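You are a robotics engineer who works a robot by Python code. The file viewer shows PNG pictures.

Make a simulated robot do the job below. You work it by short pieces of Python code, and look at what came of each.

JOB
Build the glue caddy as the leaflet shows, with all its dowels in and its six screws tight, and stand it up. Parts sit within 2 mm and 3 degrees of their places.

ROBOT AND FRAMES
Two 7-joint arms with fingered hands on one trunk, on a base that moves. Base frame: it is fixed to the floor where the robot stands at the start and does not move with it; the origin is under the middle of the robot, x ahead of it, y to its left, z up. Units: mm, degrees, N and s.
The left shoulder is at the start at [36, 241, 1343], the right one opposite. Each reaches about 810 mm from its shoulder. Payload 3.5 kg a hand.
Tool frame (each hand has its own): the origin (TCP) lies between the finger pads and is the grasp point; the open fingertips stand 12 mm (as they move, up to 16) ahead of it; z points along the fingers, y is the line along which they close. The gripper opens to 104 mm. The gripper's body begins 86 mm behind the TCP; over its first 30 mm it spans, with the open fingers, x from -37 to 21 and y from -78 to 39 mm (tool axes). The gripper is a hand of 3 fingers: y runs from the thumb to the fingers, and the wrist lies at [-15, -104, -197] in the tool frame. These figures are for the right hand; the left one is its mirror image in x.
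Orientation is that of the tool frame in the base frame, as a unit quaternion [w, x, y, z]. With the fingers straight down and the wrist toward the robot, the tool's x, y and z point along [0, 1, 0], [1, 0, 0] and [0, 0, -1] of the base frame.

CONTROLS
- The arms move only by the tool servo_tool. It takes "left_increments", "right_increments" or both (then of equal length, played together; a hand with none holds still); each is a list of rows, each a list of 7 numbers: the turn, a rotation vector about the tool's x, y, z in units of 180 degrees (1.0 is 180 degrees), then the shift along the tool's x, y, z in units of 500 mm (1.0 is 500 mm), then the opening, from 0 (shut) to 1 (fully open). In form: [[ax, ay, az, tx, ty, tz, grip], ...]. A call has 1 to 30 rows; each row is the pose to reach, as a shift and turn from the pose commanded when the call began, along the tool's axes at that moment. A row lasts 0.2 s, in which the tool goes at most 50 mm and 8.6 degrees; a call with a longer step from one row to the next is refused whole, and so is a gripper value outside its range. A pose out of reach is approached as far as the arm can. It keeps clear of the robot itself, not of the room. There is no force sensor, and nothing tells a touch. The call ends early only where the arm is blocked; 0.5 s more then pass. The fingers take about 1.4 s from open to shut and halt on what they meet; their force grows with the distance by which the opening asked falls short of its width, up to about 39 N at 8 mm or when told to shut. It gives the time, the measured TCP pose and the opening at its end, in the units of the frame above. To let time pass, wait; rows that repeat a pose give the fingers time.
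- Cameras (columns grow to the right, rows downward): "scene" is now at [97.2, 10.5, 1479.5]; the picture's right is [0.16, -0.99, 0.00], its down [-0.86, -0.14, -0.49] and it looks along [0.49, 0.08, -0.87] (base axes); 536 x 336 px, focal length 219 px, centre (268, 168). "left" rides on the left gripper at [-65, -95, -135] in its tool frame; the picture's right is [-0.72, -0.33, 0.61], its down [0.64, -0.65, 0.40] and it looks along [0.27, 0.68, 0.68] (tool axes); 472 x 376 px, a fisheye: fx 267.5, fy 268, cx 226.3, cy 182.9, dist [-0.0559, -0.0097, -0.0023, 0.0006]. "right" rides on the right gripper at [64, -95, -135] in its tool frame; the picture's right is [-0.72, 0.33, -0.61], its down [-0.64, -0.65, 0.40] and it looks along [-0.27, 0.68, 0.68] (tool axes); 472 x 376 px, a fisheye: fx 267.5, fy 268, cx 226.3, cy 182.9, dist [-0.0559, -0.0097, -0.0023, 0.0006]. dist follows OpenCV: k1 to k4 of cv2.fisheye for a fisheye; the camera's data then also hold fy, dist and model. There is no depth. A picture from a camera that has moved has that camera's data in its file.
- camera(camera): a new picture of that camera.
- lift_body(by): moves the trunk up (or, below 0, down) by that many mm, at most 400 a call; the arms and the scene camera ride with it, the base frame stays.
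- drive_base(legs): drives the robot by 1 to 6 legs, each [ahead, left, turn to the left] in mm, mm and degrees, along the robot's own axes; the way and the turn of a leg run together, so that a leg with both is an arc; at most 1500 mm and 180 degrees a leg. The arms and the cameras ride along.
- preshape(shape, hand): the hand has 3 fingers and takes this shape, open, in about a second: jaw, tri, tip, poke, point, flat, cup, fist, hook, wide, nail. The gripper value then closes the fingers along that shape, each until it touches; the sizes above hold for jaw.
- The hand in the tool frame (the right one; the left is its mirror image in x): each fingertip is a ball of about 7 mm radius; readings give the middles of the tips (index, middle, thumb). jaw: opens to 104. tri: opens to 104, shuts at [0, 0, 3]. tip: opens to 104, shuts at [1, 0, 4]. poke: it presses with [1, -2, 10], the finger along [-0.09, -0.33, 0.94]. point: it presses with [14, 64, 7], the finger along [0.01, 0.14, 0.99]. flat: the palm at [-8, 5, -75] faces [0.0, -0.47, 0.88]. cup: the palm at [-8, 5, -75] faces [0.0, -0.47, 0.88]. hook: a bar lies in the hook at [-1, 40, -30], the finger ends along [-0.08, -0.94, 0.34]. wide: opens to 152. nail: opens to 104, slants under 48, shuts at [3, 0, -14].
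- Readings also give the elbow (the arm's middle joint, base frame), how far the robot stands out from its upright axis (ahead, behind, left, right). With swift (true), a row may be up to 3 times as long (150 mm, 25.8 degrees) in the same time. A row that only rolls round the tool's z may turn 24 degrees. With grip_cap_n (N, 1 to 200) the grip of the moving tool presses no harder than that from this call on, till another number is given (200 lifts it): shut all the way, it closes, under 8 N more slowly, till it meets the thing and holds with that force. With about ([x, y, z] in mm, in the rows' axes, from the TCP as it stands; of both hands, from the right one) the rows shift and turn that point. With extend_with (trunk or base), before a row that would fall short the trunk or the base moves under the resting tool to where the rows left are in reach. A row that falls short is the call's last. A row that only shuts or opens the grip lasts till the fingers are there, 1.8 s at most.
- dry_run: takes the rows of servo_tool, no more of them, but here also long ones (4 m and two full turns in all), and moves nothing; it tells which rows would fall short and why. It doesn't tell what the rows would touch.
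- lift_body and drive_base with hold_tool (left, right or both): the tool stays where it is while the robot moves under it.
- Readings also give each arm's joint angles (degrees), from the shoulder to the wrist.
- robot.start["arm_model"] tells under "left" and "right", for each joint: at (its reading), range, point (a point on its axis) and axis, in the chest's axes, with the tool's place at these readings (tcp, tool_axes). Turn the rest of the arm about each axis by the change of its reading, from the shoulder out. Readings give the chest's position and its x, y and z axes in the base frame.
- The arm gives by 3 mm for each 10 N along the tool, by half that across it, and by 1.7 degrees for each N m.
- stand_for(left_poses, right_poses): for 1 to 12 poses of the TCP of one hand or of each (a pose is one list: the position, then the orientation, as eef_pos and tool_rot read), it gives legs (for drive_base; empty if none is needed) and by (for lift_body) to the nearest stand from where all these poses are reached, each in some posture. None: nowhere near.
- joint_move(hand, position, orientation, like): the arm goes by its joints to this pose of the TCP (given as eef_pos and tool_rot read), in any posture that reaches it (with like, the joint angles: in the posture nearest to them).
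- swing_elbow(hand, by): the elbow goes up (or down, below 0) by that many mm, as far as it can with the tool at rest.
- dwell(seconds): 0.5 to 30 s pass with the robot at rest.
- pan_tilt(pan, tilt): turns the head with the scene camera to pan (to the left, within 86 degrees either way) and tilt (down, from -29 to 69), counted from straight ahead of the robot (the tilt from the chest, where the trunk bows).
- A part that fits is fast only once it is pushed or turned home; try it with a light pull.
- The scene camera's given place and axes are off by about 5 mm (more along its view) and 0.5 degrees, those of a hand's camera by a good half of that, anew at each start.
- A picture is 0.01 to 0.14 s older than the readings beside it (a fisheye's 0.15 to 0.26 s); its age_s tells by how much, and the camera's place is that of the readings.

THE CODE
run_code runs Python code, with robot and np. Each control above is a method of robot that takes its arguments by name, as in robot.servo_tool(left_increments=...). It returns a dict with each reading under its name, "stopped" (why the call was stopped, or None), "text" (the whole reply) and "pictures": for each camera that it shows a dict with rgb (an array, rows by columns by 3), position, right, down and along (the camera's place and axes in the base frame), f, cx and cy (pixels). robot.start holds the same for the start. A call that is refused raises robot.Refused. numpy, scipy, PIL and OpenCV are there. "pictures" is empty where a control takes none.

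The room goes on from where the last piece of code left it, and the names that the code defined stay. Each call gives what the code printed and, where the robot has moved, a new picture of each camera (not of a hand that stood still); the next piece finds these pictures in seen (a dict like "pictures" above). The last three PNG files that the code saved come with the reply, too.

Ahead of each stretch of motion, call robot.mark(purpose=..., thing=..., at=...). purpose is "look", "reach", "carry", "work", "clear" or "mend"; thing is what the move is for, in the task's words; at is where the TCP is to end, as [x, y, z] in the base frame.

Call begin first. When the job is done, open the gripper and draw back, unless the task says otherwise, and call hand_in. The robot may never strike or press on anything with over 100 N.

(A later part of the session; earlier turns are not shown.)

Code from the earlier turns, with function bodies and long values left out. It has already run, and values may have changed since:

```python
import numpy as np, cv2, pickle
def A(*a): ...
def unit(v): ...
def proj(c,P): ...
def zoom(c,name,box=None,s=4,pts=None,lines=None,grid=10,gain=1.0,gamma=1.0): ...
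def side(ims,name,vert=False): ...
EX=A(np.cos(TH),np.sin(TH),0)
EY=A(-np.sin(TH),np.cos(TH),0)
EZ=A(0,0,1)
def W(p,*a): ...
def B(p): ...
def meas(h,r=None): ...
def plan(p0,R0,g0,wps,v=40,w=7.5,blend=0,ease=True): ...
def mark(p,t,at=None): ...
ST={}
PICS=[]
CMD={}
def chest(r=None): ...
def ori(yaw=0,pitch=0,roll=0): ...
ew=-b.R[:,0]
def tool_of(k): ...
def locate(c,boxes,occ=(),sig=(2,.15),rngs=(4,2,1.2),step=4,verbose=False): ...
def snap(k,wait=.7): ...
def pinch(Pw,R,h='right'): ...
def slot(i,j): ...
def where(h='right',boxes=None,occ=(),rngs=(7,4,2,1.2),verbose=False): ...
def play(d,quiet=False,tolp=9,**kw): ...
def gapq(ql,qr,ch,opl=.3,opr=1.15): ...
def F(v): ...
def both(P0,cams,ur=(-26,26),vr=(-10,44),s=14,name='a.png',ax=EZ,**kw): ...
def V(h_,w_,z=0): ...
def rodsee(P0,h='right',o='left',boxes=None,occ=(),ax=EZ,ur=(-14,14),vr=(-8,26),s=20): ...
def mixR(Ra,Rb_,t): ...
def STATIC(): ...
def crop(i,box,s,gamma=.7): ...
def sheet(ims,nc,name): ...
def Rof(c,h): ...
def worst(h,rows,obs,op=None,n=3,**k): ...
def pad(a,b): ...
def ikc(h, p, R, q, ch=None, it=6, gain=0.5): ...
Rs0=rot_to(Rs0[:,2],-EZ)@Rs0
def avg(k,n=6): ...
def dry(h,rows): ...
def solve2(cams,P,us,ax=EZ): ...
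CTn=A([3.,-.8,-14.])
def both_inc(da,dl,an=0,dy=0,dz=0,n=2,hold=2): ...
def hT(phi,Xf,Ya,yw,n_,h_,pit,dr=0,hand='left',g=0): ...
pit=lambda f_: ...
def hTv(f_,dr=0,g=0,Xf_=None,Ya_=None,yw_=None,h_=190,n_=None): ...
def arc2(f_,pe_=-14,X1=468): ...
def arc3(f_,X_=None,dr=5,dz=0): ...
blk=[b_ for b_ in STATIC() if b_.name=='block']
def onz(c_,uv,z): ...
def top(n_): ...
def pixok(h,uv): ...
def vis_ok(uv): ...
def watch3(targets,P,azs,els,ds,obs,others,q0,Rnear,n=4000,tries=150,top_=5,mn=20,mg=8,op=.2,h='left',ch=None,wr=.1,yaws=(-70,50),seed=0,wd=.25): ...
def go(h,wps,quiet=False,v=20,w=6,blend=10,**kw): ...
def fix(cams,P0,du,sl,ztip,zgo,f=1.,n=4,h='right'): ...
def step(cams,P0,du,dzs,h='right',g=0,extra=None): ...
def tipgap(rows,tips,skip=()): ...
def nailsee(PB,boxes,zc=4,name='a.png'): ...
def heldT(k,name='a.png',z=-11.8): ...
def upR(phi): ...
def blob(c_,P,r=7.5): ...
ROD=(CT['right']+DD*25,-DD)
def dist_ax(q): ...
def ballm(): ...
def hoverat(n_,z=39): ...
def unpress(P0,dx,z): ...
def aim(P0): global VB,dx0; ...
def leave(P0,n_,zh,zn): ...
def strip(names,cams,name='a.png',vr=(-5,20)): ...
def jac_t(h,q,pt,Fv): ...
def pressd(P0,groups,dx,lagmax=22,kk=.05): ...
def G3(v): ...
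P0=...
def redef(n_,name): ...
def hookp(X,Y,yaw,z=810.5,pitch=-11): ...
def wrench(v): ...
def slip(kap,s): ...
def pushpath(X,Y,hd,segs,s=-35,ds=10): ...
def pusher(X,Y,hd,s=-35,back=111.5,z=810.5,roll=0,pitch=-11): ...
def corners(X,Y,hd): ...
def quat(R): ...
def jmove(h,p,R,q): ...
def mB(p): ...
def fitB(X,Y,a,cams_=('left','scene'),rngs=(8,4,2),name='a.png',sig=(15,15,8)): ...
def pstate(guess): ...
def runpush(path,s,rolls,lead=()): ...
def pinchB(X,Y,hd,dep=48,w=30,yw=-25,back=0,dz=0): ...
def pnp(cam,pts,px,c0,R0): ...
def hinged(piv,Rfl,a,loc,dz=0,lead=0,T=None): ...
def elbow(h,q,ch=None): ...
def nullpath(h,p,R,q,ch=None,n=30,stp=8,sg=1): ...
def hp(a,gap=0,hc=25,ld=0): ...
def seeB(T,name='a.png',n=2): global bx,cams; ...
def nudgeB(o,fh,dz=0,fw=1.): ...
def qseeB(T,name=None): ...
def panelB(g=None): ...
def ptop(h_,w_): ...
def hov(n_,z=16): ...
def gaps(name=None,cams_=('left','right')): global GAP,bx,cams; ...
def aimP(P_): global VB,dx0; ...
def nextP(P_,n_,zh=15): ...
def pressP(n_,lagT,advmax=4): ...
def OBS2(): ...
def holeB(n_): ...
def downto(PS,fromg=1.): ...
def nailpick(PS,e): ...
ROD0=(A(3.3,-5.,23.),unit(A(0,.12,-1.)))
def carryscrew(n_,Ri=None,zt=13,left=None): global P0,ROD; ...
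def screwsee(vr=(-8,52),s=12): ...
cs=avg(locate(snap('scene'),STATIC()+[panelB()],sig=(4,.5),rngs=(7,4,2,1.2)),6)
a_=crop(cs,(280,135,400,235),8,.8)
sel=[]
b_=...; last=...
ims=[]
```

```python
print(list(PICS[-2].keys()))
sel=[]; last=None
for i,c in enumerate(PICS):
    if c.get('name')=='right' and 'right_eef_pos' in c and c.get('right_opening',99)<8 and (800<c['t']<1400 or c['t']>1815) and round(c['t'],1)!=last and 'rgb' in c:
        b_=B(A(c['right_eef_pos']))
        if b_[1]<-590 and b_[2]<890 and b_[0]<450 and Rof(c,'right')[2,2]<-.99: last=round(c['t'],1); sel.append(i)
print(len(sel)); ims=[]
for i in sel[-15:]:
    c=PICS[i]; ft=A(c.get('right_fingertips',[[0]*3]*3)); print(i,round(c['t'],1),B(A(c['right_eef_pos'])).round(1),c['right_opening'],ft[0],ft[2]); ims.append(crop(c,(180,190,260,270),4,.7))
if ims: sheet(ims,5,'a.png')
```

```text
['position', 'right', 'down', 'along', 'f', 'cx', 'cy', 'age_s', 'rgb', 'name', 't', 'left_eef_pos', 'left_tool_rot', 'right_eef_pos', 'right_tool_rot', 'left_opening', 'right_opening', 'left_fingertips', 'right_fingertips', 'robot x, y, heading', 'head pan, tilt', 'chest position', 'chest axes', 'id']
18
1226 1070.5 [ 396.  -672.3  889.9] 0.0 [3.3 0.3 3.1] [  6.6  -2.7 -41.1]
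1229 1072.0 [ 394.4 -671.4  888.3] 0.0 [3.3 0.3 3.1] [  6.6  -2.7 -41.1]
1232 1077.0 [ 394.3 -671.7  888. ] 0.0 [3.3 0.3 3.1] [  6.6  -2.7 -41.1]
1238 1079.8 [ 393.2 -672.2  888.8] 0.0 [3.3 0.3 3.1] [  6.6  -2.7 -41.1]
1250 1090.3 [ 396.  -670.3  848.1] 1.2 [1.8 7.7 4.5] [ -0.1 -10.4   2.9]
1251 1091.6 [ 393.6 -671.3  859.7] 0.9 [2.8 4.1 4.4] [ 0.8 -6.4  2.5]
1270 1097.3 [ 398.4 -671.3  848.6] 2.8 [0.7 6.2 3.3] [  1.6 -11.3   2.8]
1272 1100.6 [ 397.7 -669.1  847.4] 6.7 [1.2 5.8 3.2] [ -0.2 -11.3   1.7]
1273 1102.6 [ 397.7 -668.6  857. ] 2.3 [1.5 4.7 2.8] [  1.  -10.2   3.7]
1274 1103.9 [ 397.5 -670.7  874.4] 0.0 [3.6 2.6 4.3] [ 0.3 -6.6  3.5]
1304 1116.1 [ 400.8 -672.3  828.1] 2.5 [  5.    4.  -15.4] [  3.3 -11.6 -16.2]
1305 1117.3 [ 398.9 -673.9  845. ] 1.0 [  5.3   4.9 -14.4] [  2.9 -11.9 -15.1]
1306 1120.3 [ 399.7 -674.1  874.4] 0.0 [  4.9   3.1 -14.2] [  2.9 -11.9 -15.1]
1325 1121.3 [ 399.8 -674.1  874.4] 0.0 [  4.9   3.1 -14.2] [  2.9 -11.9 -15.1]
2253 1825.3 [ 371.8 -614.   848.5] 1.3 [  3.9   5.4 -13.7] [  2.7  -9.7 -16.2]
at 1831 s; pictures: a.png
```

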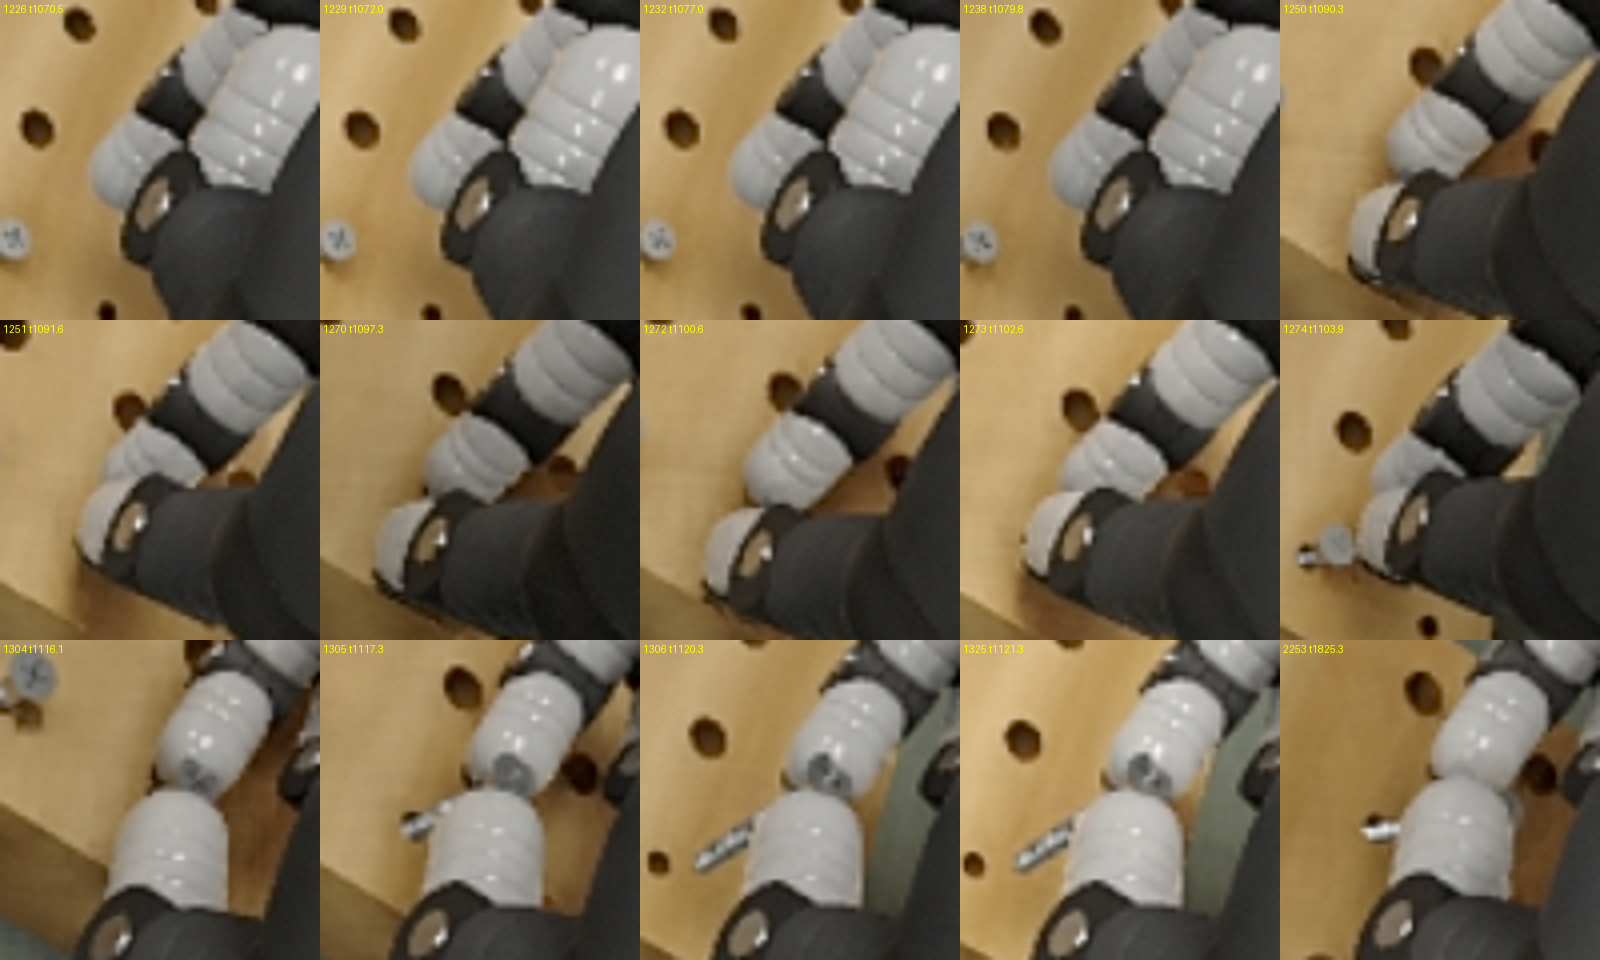

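```python
def toblock(PS,g0,left=None):
    pr,Rr=CMD['right']; pH=pinch(PS+EZ*50,Rs0)
    wps=[(pr+EZ*14-EY*25,Rr,.18),(W(410,-525,1125),mixR(Rr,Rs0,.7),.18),(pH+EZ*120+EX*10,Rs0,.18),(pH,Rs0,.18)]
    rows=plan(pr,Rr,g0,wps,v=40,w=7,blend=25); w_=worst('right',rows[2:],OBS2(),op=.2); d1=dry('right',rows); print(len(rows),w_,d1); assert d1=='ok' and w_[2][0][0]>8
    if left is None: play({'right':rows},quiet=True)
    else: a_,b_=pad(left,rows); play({'left':a_,'right':b_},quiet=True)
def nailpick(PS,name='a.png'):
    k,p,R=where('right',blk); off=p-meas('right')[0]; p0,R0=CMD['right']; p1=pinch(PS+EZ*15,Rs0)-off
    play({'right':plan(p0,R0,.18,[(p1,Rs0,.18)],v=14)+[(p1,Rs0,.18)]},quiet=True,grip_cap_n=5)
    k,p,R=where('right',blk); e=p+R@CTn-PS; p0,R0=CMD['right']; p1=p0-e*A(.7,.7,1)+EZ*7.
    go('right',[(p1,R0,.18)],v=4,quiet=True); k,p,R=where('right',blk); e=p+R@CTn-PS; print('low',B(e).round(1))
    p0=p1; p1=p0-e*A(.7,.7,0)-EZ*(e[2]-4.6)
    play({'right':[((p0+p1)/2,R0,.18),(p1,R0,.18),(p1,R0,.18)]},quiet=True)
    k,p,R=where('right',blk); e=p+R@CTn-PS; print('at block',B(e).round(1),'tool',(R.T@(e*A(1,1,0))).round(1),'lag',B(meas('right')[0]-p1).round(1)); i0=zoom(k,None,(180,190,260,270),5,gamma=.7)
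    play({'right':[(p1,R0,0)]*5},quiet=True,grip_cap_n=5); p2=p1+EZ*2-e*A(.5,.5,0)
    play({'right':[(p2,R0,0)]*4},quiet=True,grip_cap_n=6); print('shut',ST['r']['right_opening'],A(ST['r']['right_fingertips'])[[0,2]].tolist()); i1=zoom(snap('right'),None,(180,190,260,270),5,gamma=.7)
    mark('carry','screw',p2+EZ*45)
    play({'right':[(p2+EZ*z_,R0,0) for z_ in (3,7,12,18)]},quiet=True); print('up',ST['r']['right_opening'],A(ST['r']['right_fingertips'])[[0,2]].tolist())
    k,p,R=where('right',blk); k=avg(k,2); print(B(p+R@CTn-PS).round(1)); side([i0,i1,zoom(k,None,(180,190,260,270),5,gamma=.7)],name); return k
PS=slot(1,1); pl,Rl=CMD['left']; mark('mend','screw',pinch(PS+EZ*6,Rs0))
toblock(PS,0,left=plan(pl,Rl,.2,[(pl+EY*18-EX*5,Rl,.2)],v=6)); k=nailpick(PS)
```

```text
15 (np.float64(0.1), 23, [(28, 'thumb', 'block'), (33, 'fing', 'block'), (49, 'thumb', 'side2')]) ok
low [1.4 2.5 6.2]
at block [1.1 2.5 6.8] tool [-0.6  2.6 -0. ] lag [2.7 2.4 7.6]
shut 3.2 [[4.8, 7.2, -14.1], [2.1, -9.4, -15.7]]
up 2.4 [[3.5, 5.8, -14.0], [3.3, -10.0, -15.2]]
[ 1.4 -0.6 23.2]
at 1842 s; pictures: scene, right, left, a.png
```

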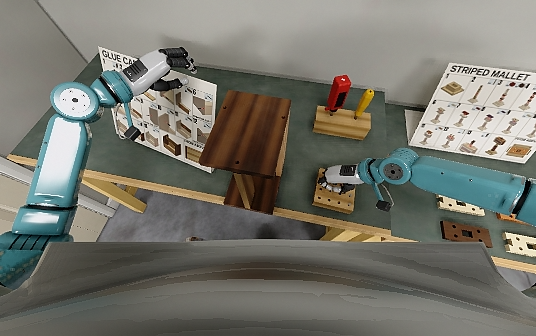

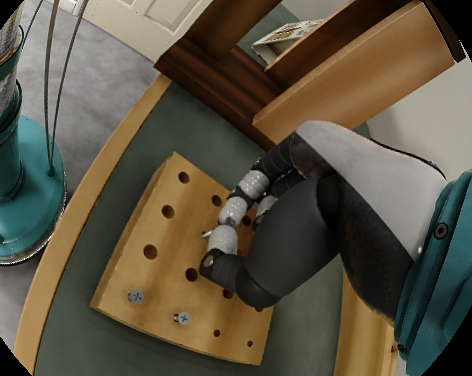

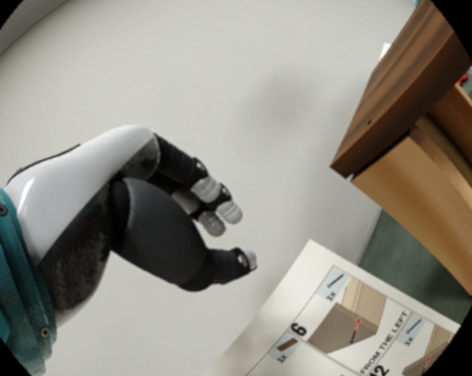

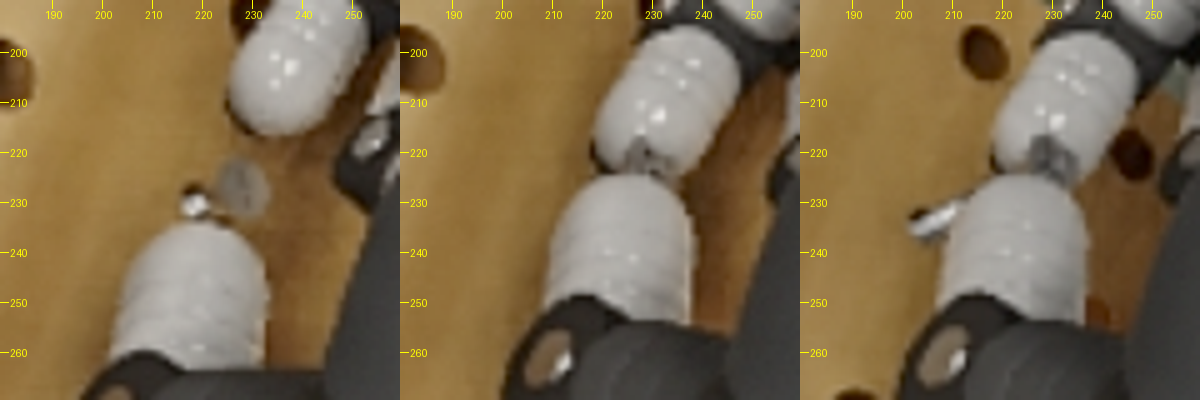

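```python
def sep_(): ft=A(ST['r']['right_fingertips']); return round(float(np.linalg.norm(ft[0]-ft[2])),1)
def carryscrew(n_,Ri=None,zt=13,left=None,off=V(-3,1,2)):
    global ROD,P0
    Ri=Rs0 if Ri is None else Ri; ROD=ROD0; P0=holeB(n_); p0,R0=CMD['right']; pe=P0+EZ*zt-Ri@ROD[0]-off
    mark('carry','screw',pe-EZ*30)
    play({'right':[(p0+EZ*z_,R0,0) for z_ in (5,11,18,25)]},quiet=True); zoom(snap('right'),'a.png',(180,190,260,270),5,gamma=.7); print('sep',sep_()); assert sep_()>12.9
    wps=[(W(400,-575,1000),R0,0),(W(405,-520,1140),mixR(R0,Ri,.6),0),(pe+EZ*14-EY*25,Ri,0),(pe,Ri,0)]
    rows=plan(p0+EZ*25,R0,0,wps,v=27,w=5,blend=30)
    w_=worst('right',rows[1:],OBS2(),op=.15); d1=dry('right',rows+[(pe-EZ*32,Ri,0)]); print(len(rows),w_,d1); assert d1=='ok' and w_[2][0][0]>12
    if left is None: play({'right':rows+rows[-1:]},quiet=True)
    else: a_,b_=pad(left,rows+rows[-1:]); play({'left':a_,'right':b_},quiet=True)
    return screwsee()
k,cl,tip,d=carryscrew('sL')
```

```text
sep 16.6
22 (np.float64(0.1), 24, [(42, 'fing', 'side2'), (42, 'thumb', 'side2'), (50, 'fing', 'railR')]) ok
pred tip [ 0.05  1.06 14.49] dir [-0.02  0.12  0.99] vis-cmd [-3.06  2.18  3.45] open 2.5 [[3.5, 5.8, -14.0], [3.4, -9.7, -15.4]]
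right u [-0.72 -0.7   0.  ] cam [ 73.31 -75.58 172.35]
left u [ 0.75 -0.66  0.  ] cam [120.95 136.56  36.33]
at 1848 s; pictures: scene, right, a.png, b.png
```

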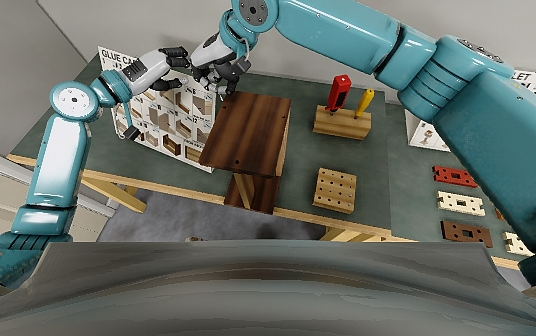

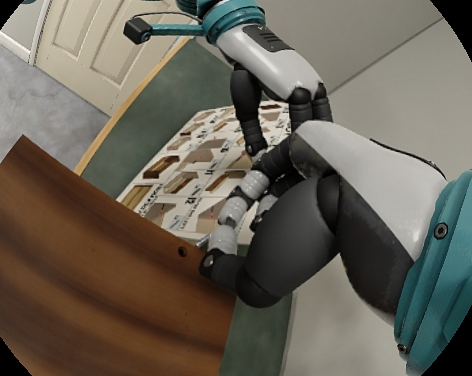

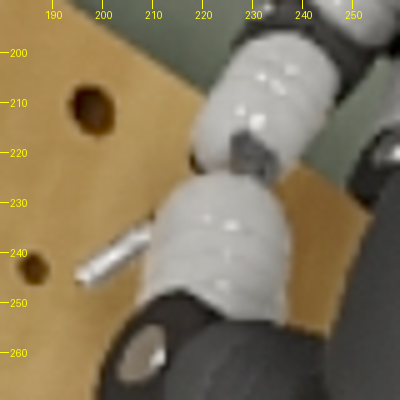

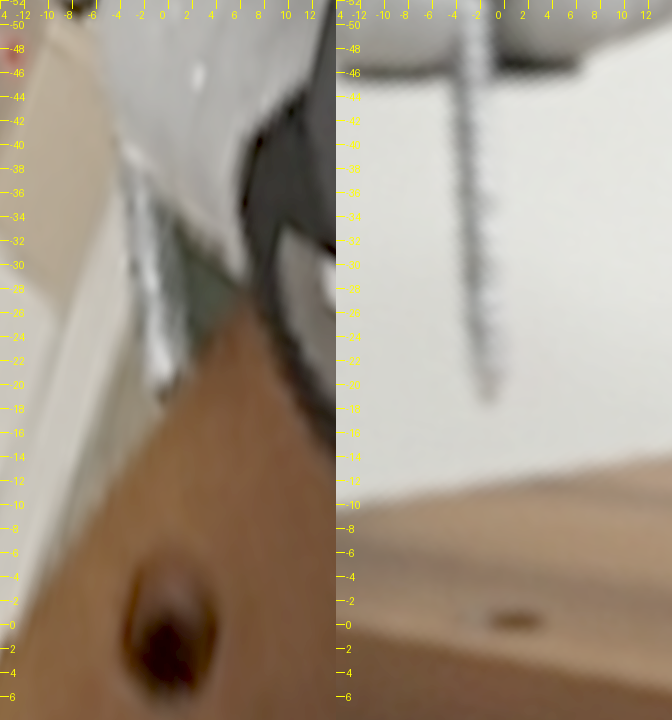

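```python
def feed(cams,du,sl,ztip,zend=-9):
    e_=solve2(cams,P0,du); s_=solve2(cams,P0,sl); pc,Rc=CMD['right']; print('err',F(e_).round(1),'slope',F(s_).round(2))
    zs=[z_ for z_ in (ztip-4,ztip-9,5,2,-1,-4,zend) if z_<ztip-1]; zs=sorted(set(np.round(zs)),reverse=True)
    rows=[(pc-e_*min(1,(i+1)/2)+EZ*(z_-ztip)-s_*max(0,-z_)*1.2,Rc,0) for i,z_ in enumerate(zs)]
    mark('work','screw',rows[-1][0]); play({'right':rows},quiet=True); return s_
s_=feed((k,cl),(-.5,-1.),(-.08,-.04),18.2); k,cl,tip,d=screwsee(vr=(-8,40),s=14)
```

```text
err [-0.4  1.1  0. ] slope [0.03 0.09 0.  ]
pred tip [  0.04   0.24 -11.61] dir [-0.02  0.12  0.99] vis-cmd [-3.16  3.45  4.54] open 2.5 [[3.5, 5.8, -14.0], [3.4, -9.7, -15.4]]
right u [-0.72 -0.69  0.  ] cam [ 73.24 -76.27 146.35]
left u [ 0.75 -0.66  0.  ] cam [120.99 136.36  36.29]
at 1850 s; pictures: scene, right, b.png
```

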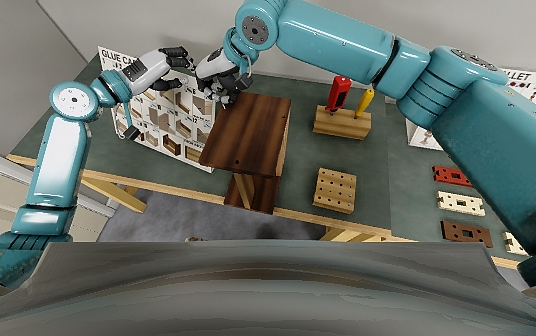

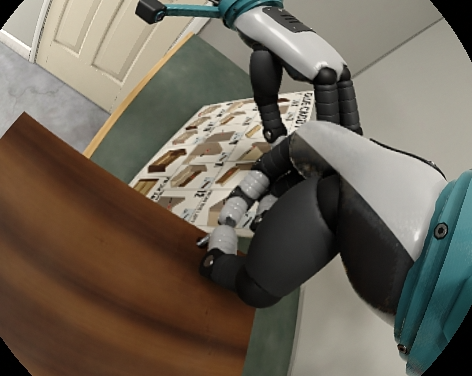

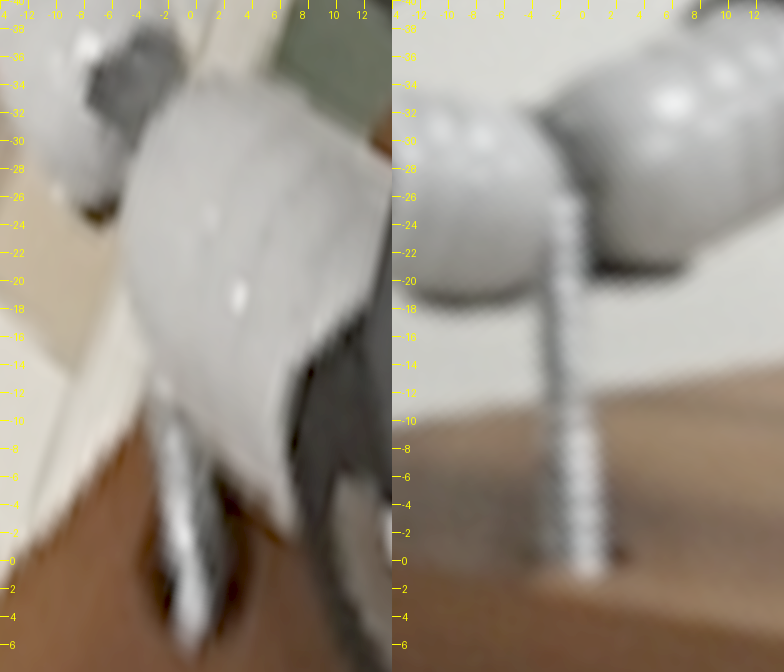

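```python
def finish(cams,du,dz=12,name='b.png'):
    e_=solve2(cams,P0,du); pc,Rc=CMD['right']
    rows=[(pc-e_*f_-EZ*z_,Rc,0) for f_,z_ in ((.4,dz*.25),(.75,dz*.5),(.9,dz*.8),(.9,dz))]; p1=rows[-1][0]
    play({'right':rows},quiet=True); mark('clear','screw',p1+EZ*35)
    play({'right':[(p1,Rc,.08),(p1,Rc,.18),(p1,Rc,.18),(p1+EZ*5,Rc,.18),(p1+EZ*16,Rc,.18),(p1+EZ*30,Rc,.18)]},quiet=True)
    k,p,R=where('right',STATIC()+[panelB()]); cl=locate(snap('left'),STATIC()+[panelB()],sig=(2.5,.3),rngs=(7,4,2,1.2)); both(P0,(k,cl),ur=(-12,12),vr=(-8,30),s=12,name=name)
finish((k,cl),(-3.,-1.3))
PS=slot(1,3); mark('reach','screw',pinch(PS+EZ*6,Rs0)); toblock(PS,.18); k=nailpick(PS)
```

```text
right u [-0.74 -0.67  0.  ] cam [ 72.19 -78.99 159.99]
left u [ 0.75 -0.66  0.  ] cam [120.87 136.52  36.37]
16 (np.float64(0.1), 22, [(28, 'thumb', 'block'), (33, 'fing', 'block'), (44, 'thumb', 'side2')]) ok
low [1.4 1.8 6.6]
at block [1.2 1.1 6.4] tool [-1.   1.4 -0. ] lag [3.5 2.8 7.3]
LAG right [4.56 1.66 7.87] t: 1862.1
shut 1.6 [[5.0, 6.2, -14.7], [3.8, -9.0, -15.9]]
up 1.5 [[3.9, 6.4, -13.8], [3.3, -10.6, -16.3]]
[ 0.5  0.2 20.5]
at 1864 s; pictures: scene, right, b.png, a.png
```

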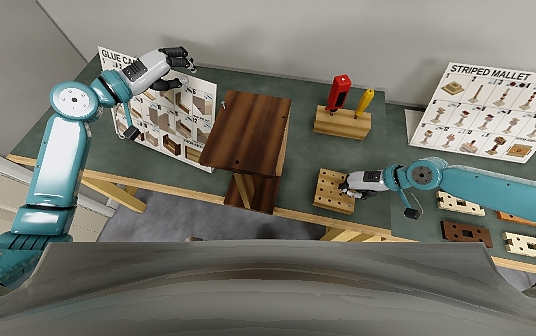

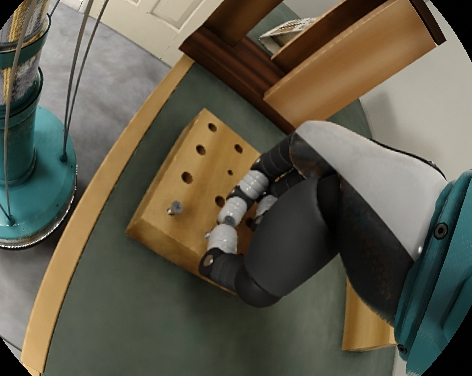

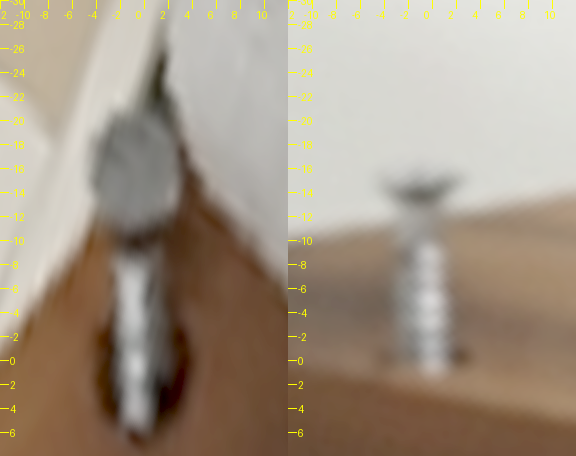

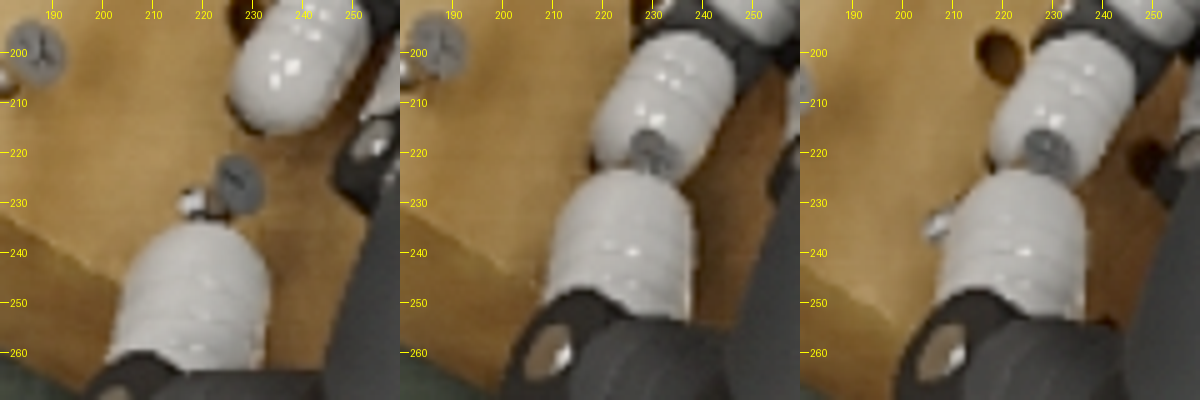

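```python
ROD0=(A(3.2,-4.5,19.5),unit(A(0,.1,-1.)))
k,cl,tip,d=carryscrew('sR',zt=10,off=V(-3,2,3))
```

```text
sep 17.2
18 (np.float64(0.1), 24, [(35, 'thumb', 'side2'), (40, 'fing', 'side2'), (50, 'fing', 'railR')]) ok
pred tip [-0.77 -1.97 11.46] dir [-0.02  0.11  0.99] vis-cmd [-3.89  0.21  4.4 ] open 0.9 [[3.9, 6.4, -13.8], [3.3, -10.1, -15.0]]
right u [-0.73 -0.68  0.  ] cam [ 72.65 -78.42 166.18]
left u [ 0.92 -0.4   0.  ] cam [120.99 278.47  35.81]
at 1869 s; pictures: scene, right, a.png, b.png
```

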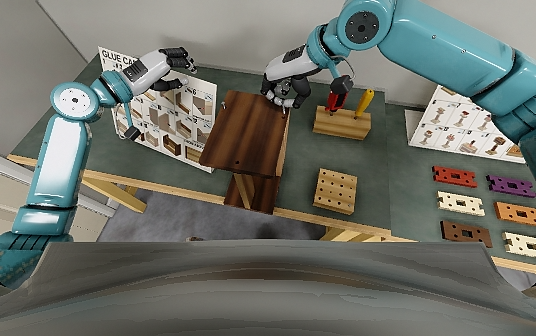

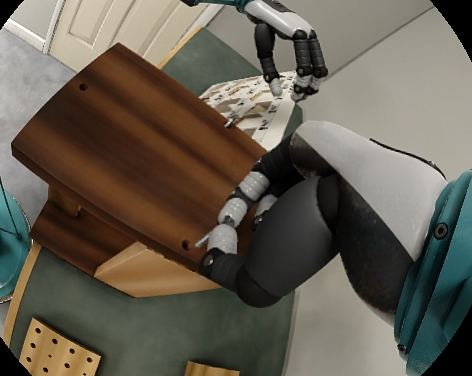

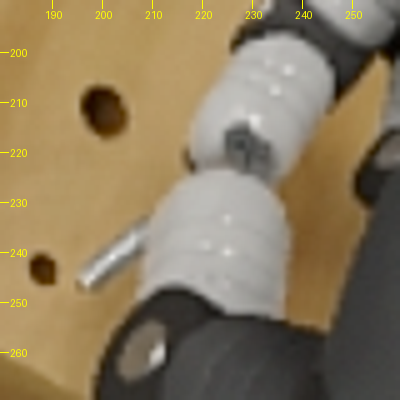

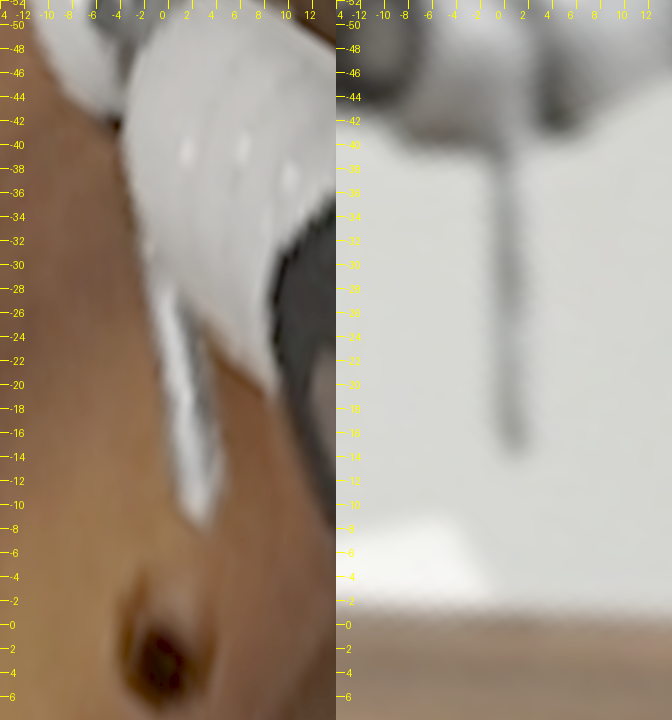

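```python
e_=solve2((k,cl),P0,(3.2,1.2)); pc,Rc=CMD['right']; print(F(e_))
play({'right':[(pc-e_*f_-EZ*z_,Rc,0) for f_,z_ in ((.5,2),(1,6),(1,9.5),(1,10.5))]},quiet=True); k,cl,tip,d=screwsee(vr=(-8,40),s=14)
```

```text
[-0.5  -4.17  0.  ]
pred tip [0.38 4.66 0.3 ] dir [-0.02  0.1   0.99] vis-cmd [-3.21  2.61  3.76] open 0.9 [[3.9, 6.4, -13.8], [3.3, -10.1, -15.0]]
right u [-0.7  -0.72  0.  ] cam [ 74.06 -72.13 154.74]
left u [ 0.92 -0.4   0.  ] cam [121.02 278.36  35.77]
at 1870 s; pictures: scene, right, b.png
```

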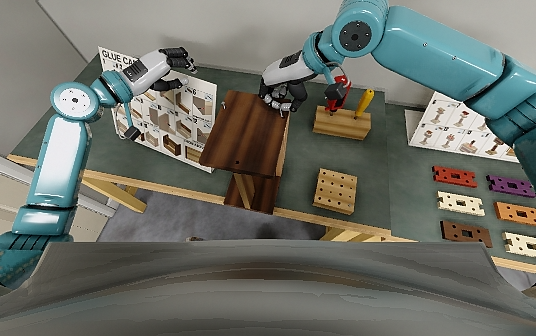

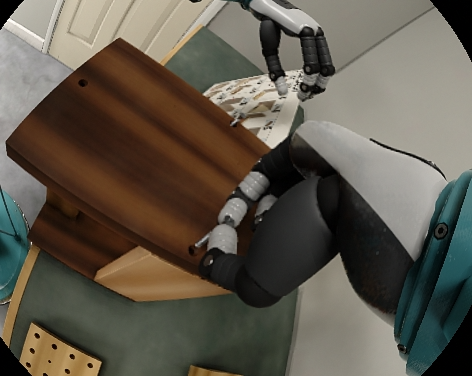

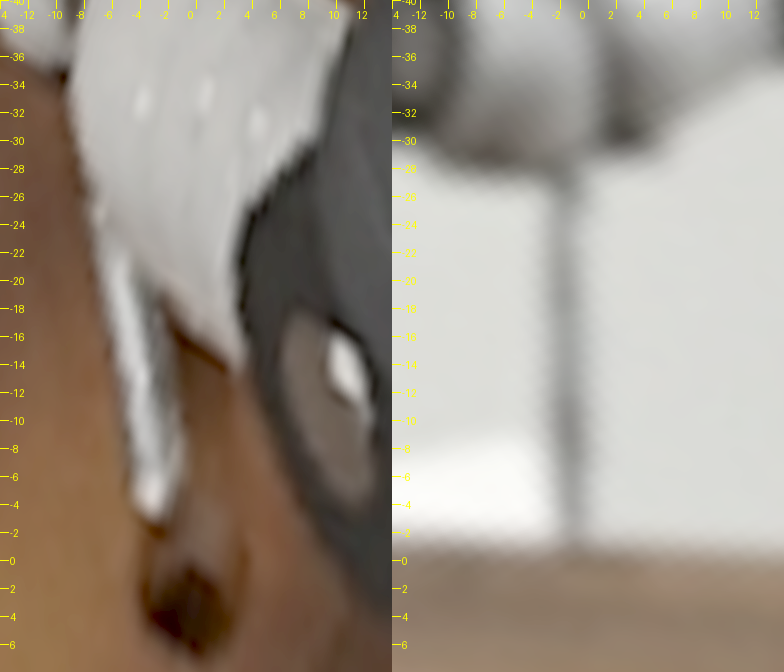

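```python
e_=solve2((k,cl),P0,(-2.5,-.8)); pc,Rc=CMD['right']; print(F(e_)); m0=meas('right')[0]
play({'right':[(pc-e_*f_-EZ*z_,Rc,0) for f_,z_ in ((.6,-.3),(1,0),(1,.8))]},quiet=True)
p=where('right',STATIC()+[panelB()])[1]; e2=e_+(p-tool_of(k)[0])*A(1,1,0); print('left over',F(e2)); pc,Rc=CMD['right']
if np.linalg.norm(e2)<2.2:
    mark('work','screw',pc-EZ*20); play({'right':[(pc-e2*.6-EZ*z_-ew*w_,Rc,0) for z_,w_ in ((2,0),(4.5,0),(7.5,.5),(10.5,1))]},quiet=True)
k,cl,tip,d=screwsee(vr=(-8,40),s=14)
```

```text
[0.45 3.05 0.  ]
left over [ 0.49 -0.45  0.  ]
pred tip [-1.31  0.92 -8.56] dir [-0.02  0.1   0.99] vis-cmd [-4.16  2.66  6.19] open 0.9 [[3.9, 6.4, -13.8], [3.3, -10.1, -15.0]]
right u [-0.72 -0.69  0.  ] cam [ 72.34 -75.83 145.91]
left u [ 0.92 -0.4   0.  ] cam [121.04 278.39  35.78]
at 1872 s; pictures: scene, right, b.png
```

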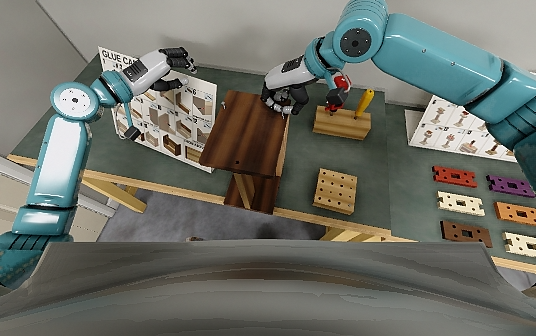

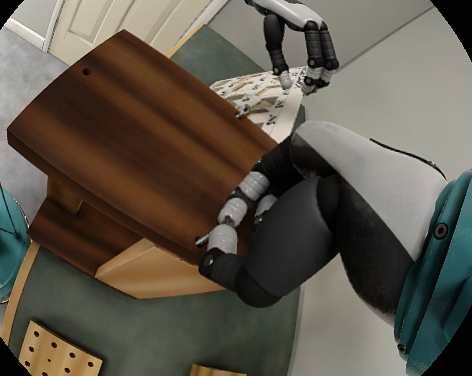

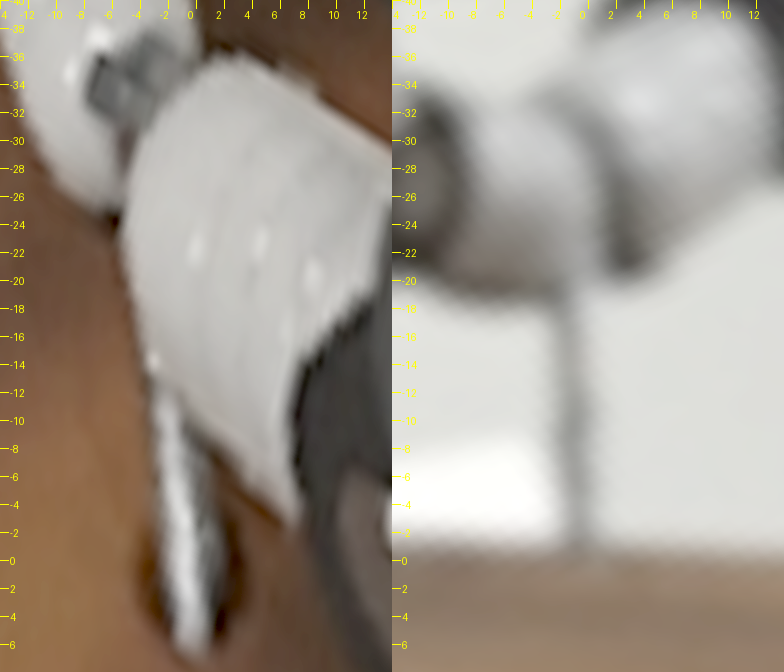

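```python
finish((k,cl),(-3.,-1.5))
for yw in (80,90,100,110):
    Ri=ori(yw); pe=holeB('sH')+EZ*10-Ri@ROD0[0]; print(yw,dry('right',[(pe+EZ*30+EX*60,Ri,0),(pe+EZ*14,Ri,0),(pe,Ri,0),(pe-EZ*34,Ri,0)]),ikc('right',pe-EZ*30,Ri,A(ST['r']['right_joint angles']))[0].round())
PS=slot(0,3); mark('reach','screw',pinch(PS+EZ*6,Rs0)); toblock(PS,.18); k=nailpick(PS)
```

```text
right u [-0.75 -0.66  0.  ] cam [ 71.08 -80.82 157.6 ]
left u [ 0.92 -0.4   0.  ] cam [120.92 278.37  35.8 ]
80 ok [ 76.  19. -86. 122.  55. -66.  36.]
90 ok [ 75.  20. -84. 119.  63. -63.  21.]
100 ok [ 74.  19. -82. 115.  71. -62.   6.]
110 ok [ 74.  18. -81. 111.  80. -62.  -9.]
13 (np.float64(0.1), 17, [(28, 'thumb', 'block'), (33, 'fing', 'block'), (53, 'fing', 'side2')]) ok
low [ 1.4 -0.   6.7]
at block [1.6 0.5 6.4] tool [-1.5  0.8 -0. ] lag [2.7 0.3 7.9]
shut 2.1 [[5.3, 4.8, -14.9], [2.3, -11.6, -14.7]]
up 1.7 [[4.4, 5.3, -14.8], [3.1, -12.3, -14.7]]
[ 0.9 -0.  17.9]
at 1887 s; pictures: scene, right, b.png, a.png
```

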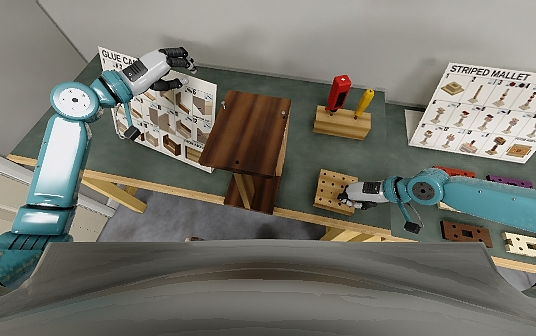

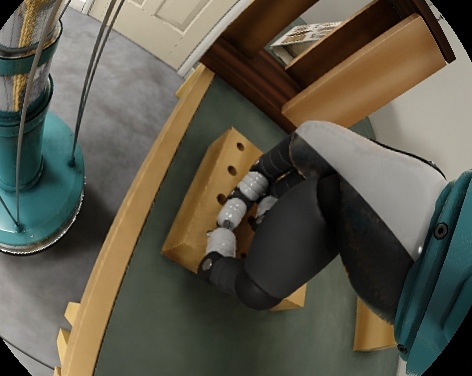

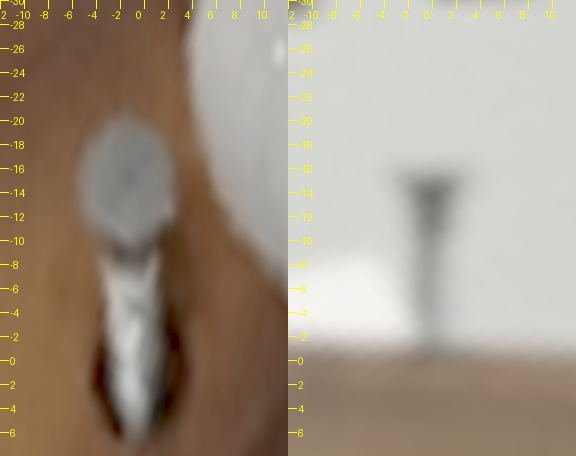

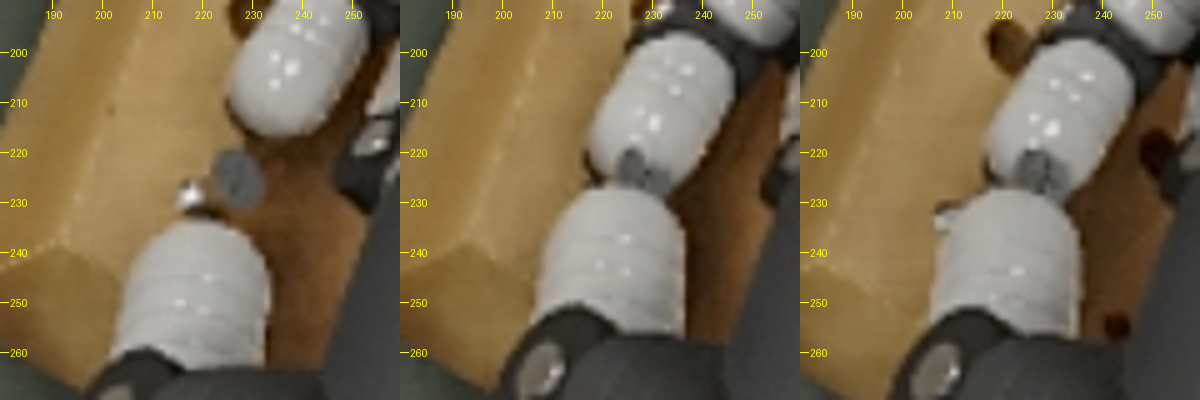

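```python
pl,Rl=CMD['left']; rowsL=plan(pl,Rl,.2,[(pl+W(-110,-12,4),Rl,.2)],v=10); print(dry('left',rowsL),worst('left',rowsL,OBS2())); assert dry('left',rowsL)=='ok'
ROD0=(A(3.2,-5.5,19.5),unit(A(0,.1,-1.)))
p0,R0=CMD['right']; play({'right':[(p0+EZ*3,R0,0)]},quiet=True)
k,cl,tip,d=carryscrew('sH',Ri=ori(88),zt=10,off=V(-3,2,3),left=rowsL)
```

```text
ok (np.float64(0.2), 17, [(85, 'thumb', 'leaf'), (86, 'thumb', 'side2'), (90, 'fing', 'side2')])
sep 15.5
22 (np.float64(0.1), 19, [(34, 'thumb', 'side2'), (40, 'fing', 'side2'), (50, 'fing', 'railR')]) ok
pred tip [-0.83  1.43  9.74] dir [-0.    0.1   0.99] vis-cmd [-3.84  3.43  2.74] open 1.3 [[3.9, 3.7, -15.1], [3.2, -11.7, -16.3]]
right u [-0.81 -0.58  0.  ] cam [ 60.99 -85.55 163.4 ]
left u [ 0.9  -0.43  0.  ] cam [ 92.74 194.46  42.9 ]
at 1893 s; pictures: scene, right, left, a.png, b.png
```

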